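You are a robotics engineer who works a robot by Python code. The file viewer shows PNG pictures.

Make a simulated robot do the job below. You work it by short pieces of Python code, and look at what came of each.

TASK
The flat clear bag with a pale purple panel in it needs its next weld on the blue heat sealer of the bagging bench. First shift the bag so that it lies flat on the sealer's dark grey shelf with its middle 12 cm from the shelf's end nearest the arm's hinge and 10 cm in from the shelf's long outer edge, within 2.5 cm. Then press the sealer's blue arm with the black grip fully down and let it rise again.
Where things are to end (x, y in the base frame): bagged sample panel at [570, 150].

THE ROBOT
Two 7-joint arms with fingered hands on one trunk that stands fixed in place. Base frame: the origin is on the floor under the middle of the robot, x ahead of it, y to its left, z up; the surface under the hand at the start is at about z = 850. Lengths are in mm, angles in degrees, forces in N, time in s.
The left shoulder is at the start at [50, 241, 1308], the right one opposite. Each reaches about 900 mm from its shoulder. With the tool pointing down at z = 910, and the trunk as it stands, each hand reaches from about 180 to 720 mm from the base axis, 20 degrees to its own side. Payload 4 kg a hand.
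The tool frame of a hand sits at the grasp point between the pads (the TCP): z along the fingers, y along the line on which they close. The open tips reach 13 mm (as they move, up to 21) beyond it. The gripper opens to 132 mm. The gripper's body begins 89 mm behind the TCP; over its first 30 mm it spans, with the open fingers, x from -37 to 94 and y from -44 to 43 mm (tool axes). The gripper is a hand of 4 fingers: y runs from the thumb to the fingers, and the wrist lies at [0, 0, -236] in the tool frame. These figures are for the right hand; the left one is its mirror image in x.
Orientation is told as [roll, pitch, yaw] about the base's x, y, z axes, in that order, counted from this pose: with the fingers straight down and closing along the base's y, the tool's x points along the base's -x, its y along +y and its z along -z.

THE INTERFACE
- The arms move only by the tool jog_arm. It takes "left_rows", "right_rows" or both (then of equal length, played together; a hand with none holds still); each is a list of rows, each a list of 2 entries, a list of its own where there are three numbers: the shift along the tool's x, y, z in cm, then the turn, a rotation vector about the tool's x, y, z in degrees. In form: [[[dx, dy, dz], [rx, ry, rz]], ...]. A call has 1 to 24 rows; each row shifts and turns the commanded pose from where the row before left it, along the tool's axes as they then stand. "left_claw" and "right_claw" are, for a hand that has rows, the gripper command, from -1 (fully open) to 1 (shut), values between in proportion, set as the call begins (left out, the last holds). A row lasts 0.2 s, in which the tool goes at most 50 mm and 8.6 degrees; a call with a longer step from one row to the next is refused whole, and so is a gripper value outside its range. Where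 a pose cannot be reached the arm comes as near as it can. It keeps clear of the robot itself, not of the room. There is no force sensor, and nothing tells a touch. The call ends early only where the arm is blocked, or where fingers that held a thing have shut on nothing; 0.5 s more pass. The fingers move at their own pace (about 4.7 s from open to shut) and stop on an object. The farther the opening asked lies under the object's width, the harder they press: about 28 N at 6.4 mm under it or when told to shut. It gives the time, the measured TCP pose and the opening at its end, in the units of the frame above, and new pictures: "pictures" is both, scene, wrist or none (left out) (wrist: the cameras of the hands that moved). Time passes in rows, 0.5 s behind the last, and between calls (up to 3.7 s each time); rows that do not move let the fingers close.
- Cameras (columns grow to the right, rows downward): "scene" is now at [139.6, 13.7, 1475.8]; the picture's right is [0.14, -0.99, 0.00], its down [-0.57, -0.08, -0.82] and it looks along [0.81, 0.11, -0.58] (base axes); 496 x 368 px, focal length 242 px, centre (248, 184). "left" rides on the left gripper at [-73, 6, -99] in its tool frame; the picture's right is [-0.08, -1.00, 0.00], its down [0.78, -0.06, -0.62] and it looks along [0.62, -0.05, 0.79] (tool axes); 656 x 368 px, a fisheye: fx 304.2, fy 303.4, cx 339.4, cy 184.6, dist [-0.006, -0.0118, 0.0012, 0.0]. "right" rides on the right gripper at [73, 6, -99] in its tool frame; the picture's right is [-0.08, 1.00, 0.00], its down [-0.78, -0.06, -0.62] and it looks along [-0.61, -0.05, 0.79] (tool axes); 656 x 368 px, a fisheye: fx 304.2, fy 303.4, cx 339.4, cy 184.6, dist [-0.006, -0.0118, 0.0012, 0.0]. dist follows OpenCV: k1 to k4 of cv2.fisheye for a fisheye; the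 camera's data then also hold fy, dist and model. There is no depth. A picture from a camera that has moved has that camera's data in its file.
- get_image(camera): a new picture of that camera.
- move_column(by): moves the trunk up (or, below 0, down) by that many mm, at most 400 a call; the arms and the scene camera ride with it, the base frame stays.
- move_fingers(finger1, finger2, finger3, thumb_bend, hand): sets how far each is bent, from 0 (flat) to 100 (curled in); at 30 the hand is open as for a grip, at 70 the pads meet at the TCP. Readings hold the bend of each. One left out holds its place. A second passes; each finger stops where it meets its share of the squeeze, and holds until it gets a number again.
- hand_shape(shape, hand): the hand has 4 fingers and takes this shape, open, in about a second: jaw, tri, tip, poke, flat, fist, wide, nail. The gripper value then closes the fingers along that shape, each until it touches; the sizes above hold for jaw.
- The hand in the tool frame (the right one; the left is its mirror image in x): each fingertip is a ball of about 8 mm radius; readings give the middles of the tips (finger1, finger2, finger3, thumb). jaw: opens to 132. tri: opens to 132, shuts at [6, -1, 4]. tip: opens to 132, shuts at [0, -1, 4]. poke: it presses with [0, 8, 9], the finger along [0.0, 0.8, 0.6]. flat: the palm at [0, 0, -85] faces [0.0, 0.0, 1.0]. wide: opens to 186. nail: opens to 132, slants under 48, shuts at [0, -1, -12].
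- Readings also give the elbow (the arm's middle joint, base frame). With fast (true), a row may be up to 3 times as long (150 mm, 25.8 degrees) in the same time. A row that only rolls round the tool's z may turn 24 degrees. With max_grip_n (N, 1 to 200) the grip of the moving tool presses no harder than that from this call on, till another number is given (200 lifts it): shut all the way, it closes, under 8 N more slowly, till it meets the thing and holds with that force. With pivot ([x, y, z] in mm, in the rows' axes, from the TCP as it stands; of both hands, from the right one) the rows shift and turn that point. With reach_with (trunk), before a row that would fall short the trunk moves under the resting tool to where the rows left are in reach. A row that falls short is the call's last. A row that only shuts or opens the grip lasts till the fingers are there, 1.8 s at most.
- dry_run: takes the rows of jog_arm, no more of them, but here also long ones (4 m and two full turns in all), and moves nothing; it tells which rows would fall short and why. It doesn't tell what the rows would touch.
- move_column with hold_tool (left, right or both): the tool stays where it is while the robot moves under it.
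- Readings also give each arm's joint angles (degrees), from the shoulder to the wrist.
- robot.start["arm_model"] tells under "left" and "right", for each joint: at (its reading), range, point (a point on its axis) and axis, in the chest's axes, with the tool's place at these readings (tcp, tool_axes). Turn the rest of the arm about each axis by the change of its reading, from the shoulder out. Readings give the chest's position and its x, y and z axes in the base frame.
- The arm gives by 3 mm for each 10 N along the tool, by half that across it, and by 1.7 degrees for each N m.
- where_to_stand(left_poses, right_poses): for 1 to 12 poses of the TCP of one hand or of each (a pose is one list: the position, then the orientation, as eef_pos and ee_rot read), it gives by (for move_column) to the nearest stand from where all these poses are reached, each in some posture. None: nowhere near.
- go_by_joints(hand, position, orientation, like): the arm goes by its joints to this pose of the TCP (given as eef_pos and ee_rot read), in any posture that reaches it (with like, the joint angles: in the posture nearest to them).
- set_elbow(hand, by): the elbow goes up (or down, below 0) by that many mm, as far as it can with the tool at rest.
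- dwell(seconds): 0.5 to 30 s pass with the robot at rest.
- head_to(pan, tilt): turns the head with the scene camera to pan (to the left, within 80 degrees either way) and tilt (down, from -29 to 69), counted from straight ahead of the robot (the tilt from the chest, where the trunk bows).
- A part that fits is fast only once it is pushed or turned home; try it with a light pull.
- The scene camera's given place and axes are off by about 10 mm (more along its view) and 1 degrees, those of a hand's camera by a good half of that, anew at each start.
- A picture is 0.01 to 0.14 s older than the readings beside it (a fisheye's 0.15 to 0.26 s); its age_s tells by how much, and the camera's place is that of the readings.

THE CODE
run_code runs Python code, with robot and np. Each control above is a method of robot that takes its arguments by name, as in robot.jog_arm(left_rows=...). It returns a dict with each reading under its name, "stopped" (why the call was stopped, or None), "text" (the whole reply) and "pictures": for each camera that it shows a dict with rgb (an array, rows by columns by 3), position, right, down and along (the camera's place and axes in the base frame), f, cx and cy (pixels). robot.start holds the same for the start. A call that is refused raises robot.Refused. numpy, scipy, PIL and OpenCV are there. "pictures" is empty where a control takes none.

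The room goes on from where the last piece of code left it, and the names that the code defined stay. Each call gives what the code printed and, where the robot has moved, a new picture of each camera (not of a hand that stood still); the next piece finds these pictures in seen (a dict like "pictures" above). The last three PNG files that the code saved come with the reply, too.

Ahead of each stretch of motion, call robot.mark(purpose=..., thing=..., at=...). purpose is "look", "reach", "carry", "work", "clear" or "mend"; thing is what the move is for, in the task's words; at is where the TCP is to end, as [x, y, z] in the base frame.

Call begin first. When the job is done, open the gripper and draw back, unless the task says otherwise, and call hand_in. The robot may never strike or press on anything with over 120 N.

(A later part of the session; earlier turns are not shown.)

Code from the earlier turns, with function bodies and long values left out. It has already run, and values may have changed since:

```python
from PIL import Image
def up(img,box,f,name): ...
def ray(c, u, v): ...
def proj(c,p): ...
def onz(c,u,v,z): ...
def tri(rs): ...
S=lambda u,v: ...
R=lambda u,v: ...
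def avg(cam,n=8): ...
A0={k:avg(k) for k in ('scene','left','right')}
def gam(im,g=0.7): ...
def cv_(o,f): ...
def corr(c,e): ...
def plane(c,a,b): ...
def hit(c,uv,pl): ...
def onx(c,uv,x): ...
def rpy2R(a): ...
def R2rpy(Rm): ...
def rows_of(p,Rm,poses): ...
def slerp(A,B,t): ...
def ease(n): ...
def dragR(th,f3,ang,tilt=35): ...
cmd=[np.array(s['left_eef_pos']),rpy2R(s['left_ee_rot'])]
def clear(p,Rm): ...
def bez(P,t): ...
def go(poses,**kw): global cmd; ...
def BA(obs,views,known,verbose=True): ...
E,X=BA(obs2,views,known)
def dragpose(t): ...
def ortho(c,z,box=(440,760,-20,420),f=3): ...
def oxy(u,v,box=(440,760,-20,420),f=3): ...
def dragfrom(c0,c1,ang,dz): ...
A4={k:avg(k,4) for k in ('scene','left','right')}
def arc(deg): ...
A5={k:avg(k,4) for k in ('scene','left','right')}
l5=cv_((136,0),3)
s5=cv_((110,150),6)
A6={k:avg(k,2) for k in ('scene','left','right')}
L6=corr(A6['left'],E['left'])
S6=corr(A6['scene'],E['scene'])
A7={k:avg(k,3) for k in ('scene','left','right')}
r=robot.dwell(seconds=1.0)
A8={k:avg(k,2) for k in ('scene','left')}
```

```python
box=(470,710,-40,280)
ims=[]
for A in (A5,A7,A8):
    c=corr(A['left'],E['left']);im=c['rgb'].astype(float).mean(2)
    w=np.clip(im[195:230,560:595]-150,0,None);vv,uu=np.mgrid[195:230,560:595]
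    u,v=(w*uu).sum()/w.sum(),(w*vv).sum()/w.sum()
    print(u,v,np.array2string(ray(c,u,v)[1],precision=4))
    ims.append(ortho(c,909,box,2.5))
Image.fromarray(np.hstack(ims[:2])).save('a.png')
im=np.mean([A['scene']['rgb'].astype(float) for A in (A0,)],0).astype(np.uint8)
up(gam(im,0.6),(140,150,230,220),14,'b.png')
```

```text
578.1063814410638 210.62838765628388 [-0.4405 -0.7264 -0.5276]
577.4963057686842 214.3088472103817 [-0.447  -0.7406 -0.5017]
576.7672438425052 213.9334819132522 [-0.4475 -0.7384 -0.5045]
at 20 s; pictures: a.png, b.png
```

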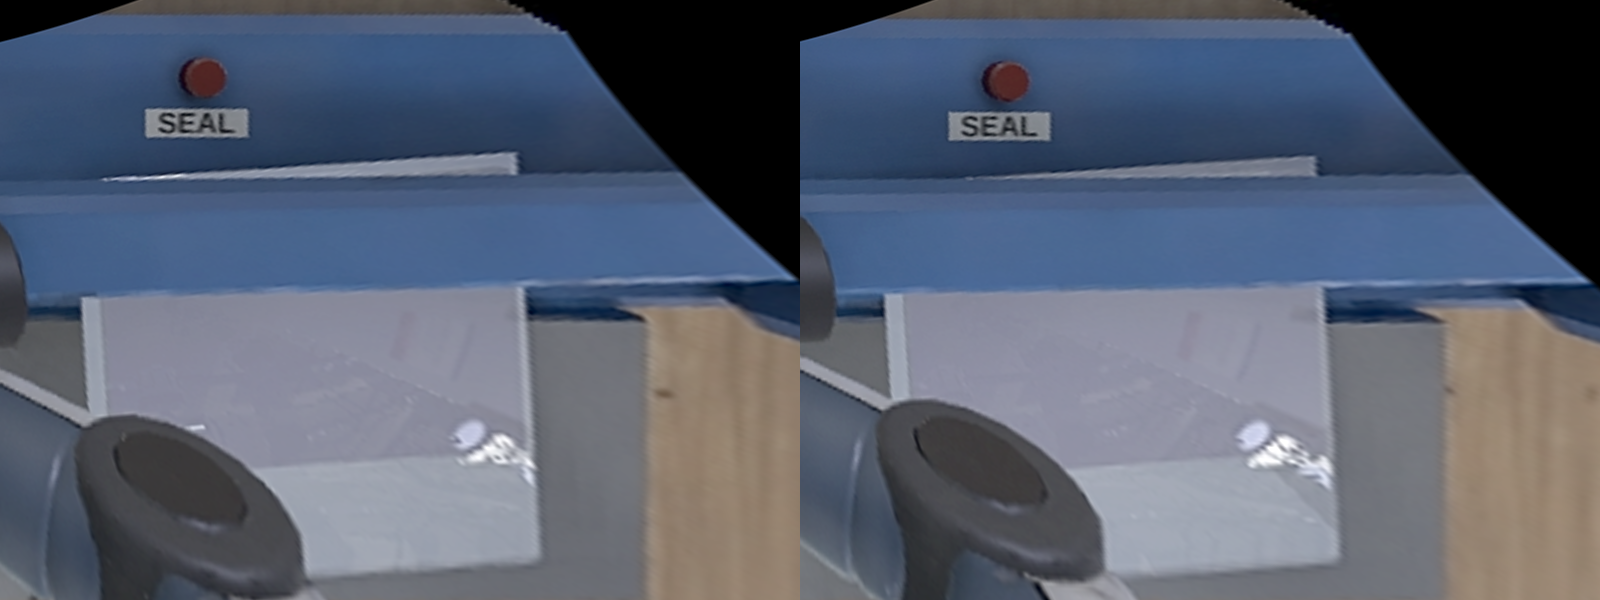

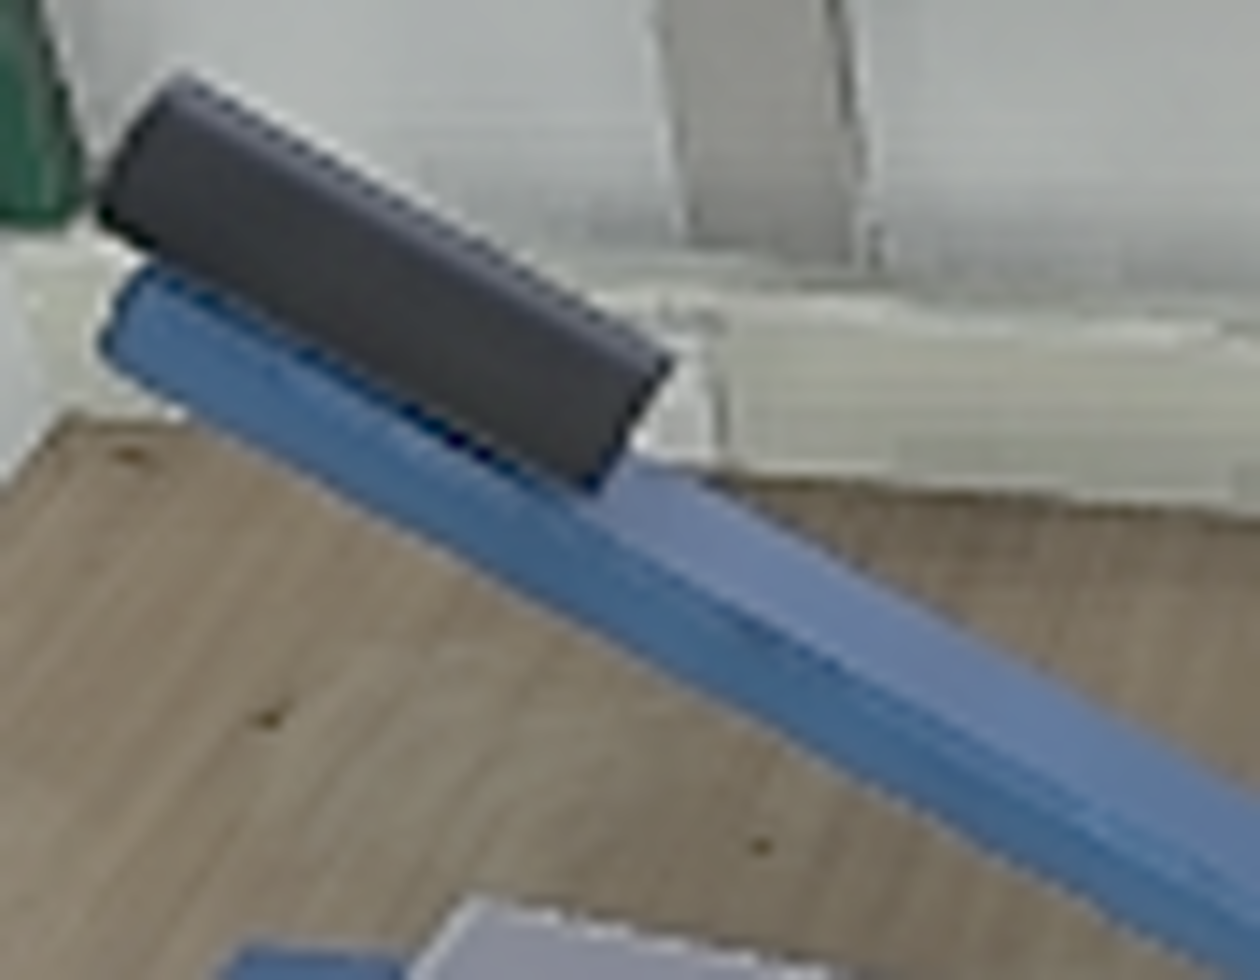

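```python
robot.mark(purpose='work',thing="let the sealer's blue arm rise again",at=arc(36)[0].round().tolist())
r=go([arc(d) for d in (0.2,1.8,3.8,6.4,9.5,13,16.5,20,23.5,26.7,29.4,31.6,33.7,36)])
```

```text
stopped None cmd [ 629.5  246.9 1194.7] [22.  0.  0.]
clock 23.3
left_eef_pos [629.2, 246.4, 1193.8]
left_ee_rot [22.1, 0.3, 0.0]
left_width 0.0
left_bend [77.0, 69.0, 77.0, 73.0]
left_fingertips [[-22.6, -7.2, -0.4], [0.1, 9.0, 7.8], [22.8, -6.8, 0.3], [0.3, -0.6, -1.9]]
left_joint angles [119.7, 15.0, 49.0, 62.5, 112.6, 90.9, -55.8]
left_elbow [352.7, 308.1, 1457.6]
chest position [29.2, 0.5, 1308.8]
tips [[ 651.8  239.6 1191.3]
 [ 629.1  257.7 1190. ]
 [ 606.4  240.2 1191.1]
 [ 628.9  245.1 1195.3]]
at 23 s; pictures: scene, right, left
```

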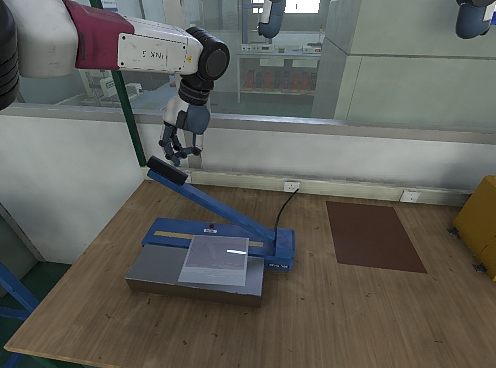

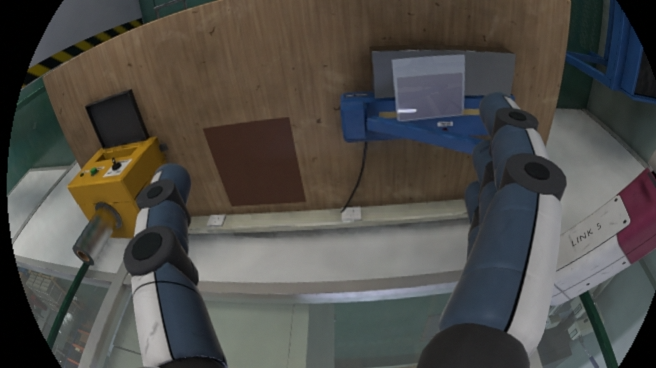

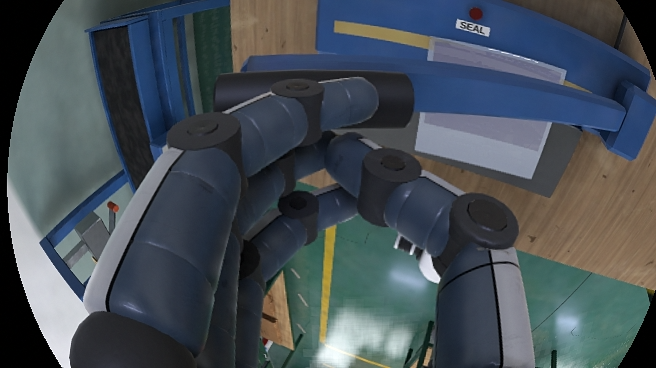

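```python
p0,Ra=cmd[0].copy(),cmd[1].copy();pe=np.array([520,300,1290.])
poses=[(bez([p0,p0+[-25,-5,70],pe],t),slerp(Ra,rpy2R([8,0,0]),t)) for t in ease(14)]
print(robot.dry_run(left_rows=rows_of(*cmd,poses))['text'])
robot.mark(purpose='clear',thing="heat sealer",at=pe.tolist())
r=go(poses,left_claw=-1)
A9={k:avg(k,4) for k in ('scene','right')}
Image.fromarray(ortho(corr(A9['scene'],E['scene']),909)).save('a.png')
Image.fromarray(ortho(corr(A9['right'],E['right']),909)).save('b.png')
```

```text
every row is in reach
left fingertips at the last pose, as now bent (base frame): [[544.0, 293.0, 1289.0], [521.0, 309.0, 1284.0], [498.0, 293.0, 1289.0], [521.0, 298.0, 1292.0]]
stopped None cmd [ 520.  300. 1290.] [8. 0. 0.]
clock 26.6
left_eef_pos [521.7, 299.7, 1289.2]
left_ee_rot [7.8, -0.2, -0.1]
left_width 131.9
left_bend [30.0, 30.0, 30.0, 30.0]
left_fingertips [[-23.2, 74.3, 4.9], [0.3, 74.1, 6.4], [23.7, 74.4, 5.0], [-0.1, -75.3, 3.4]]
left_joint angles [139.3, 38.4, 51.7, 88.1, 120.1, 93.5, -53.7]
left_elbow [251.2, 436.8, 1512.1]
chest position [29.2, 0.5, 1308.9]
tips [[ 545.   373.9 1294.5]
 [ 521.5  374.  1292.9]
 [ 498.1  374.1 1294.3]
 [ 521.7  225.6 1275.6]]
at 27 s; pictures: scene, left, a.png, b.png
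```

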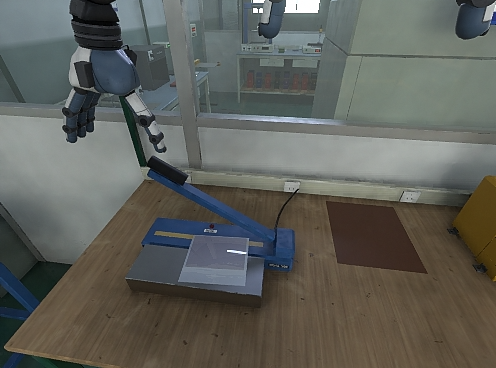

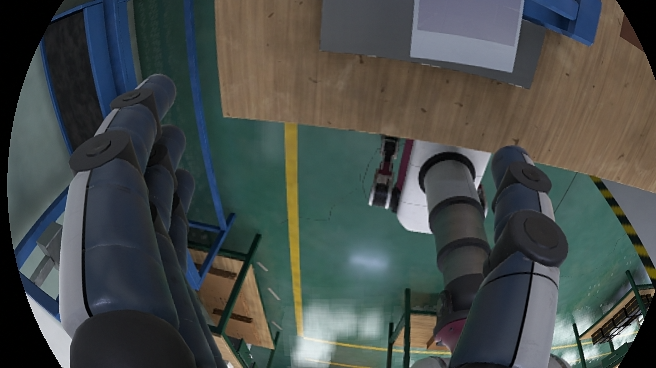

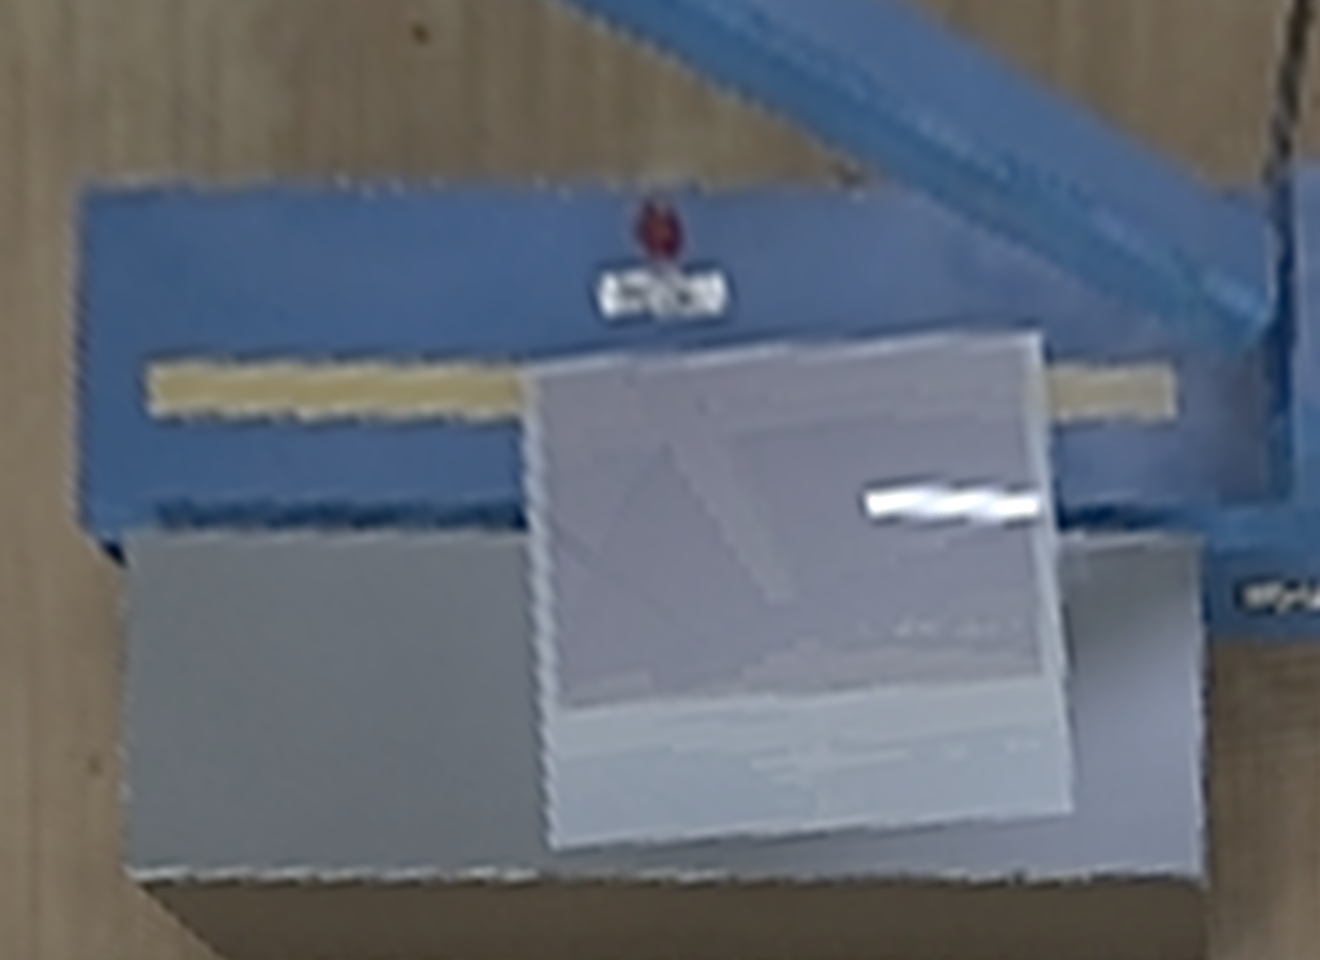

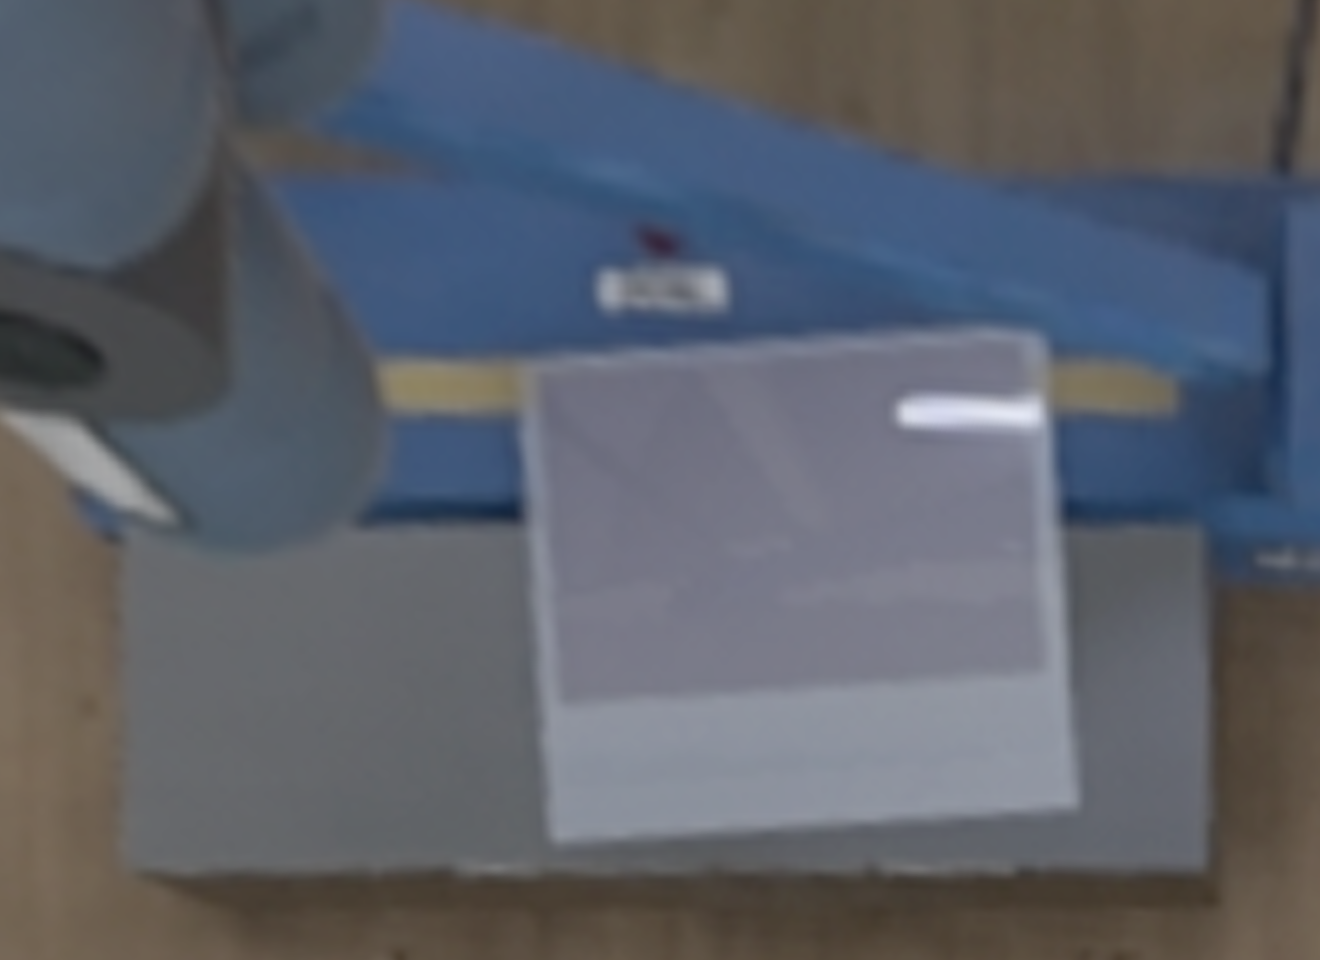

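Request:
hand_in()

```text
Handed in.
```

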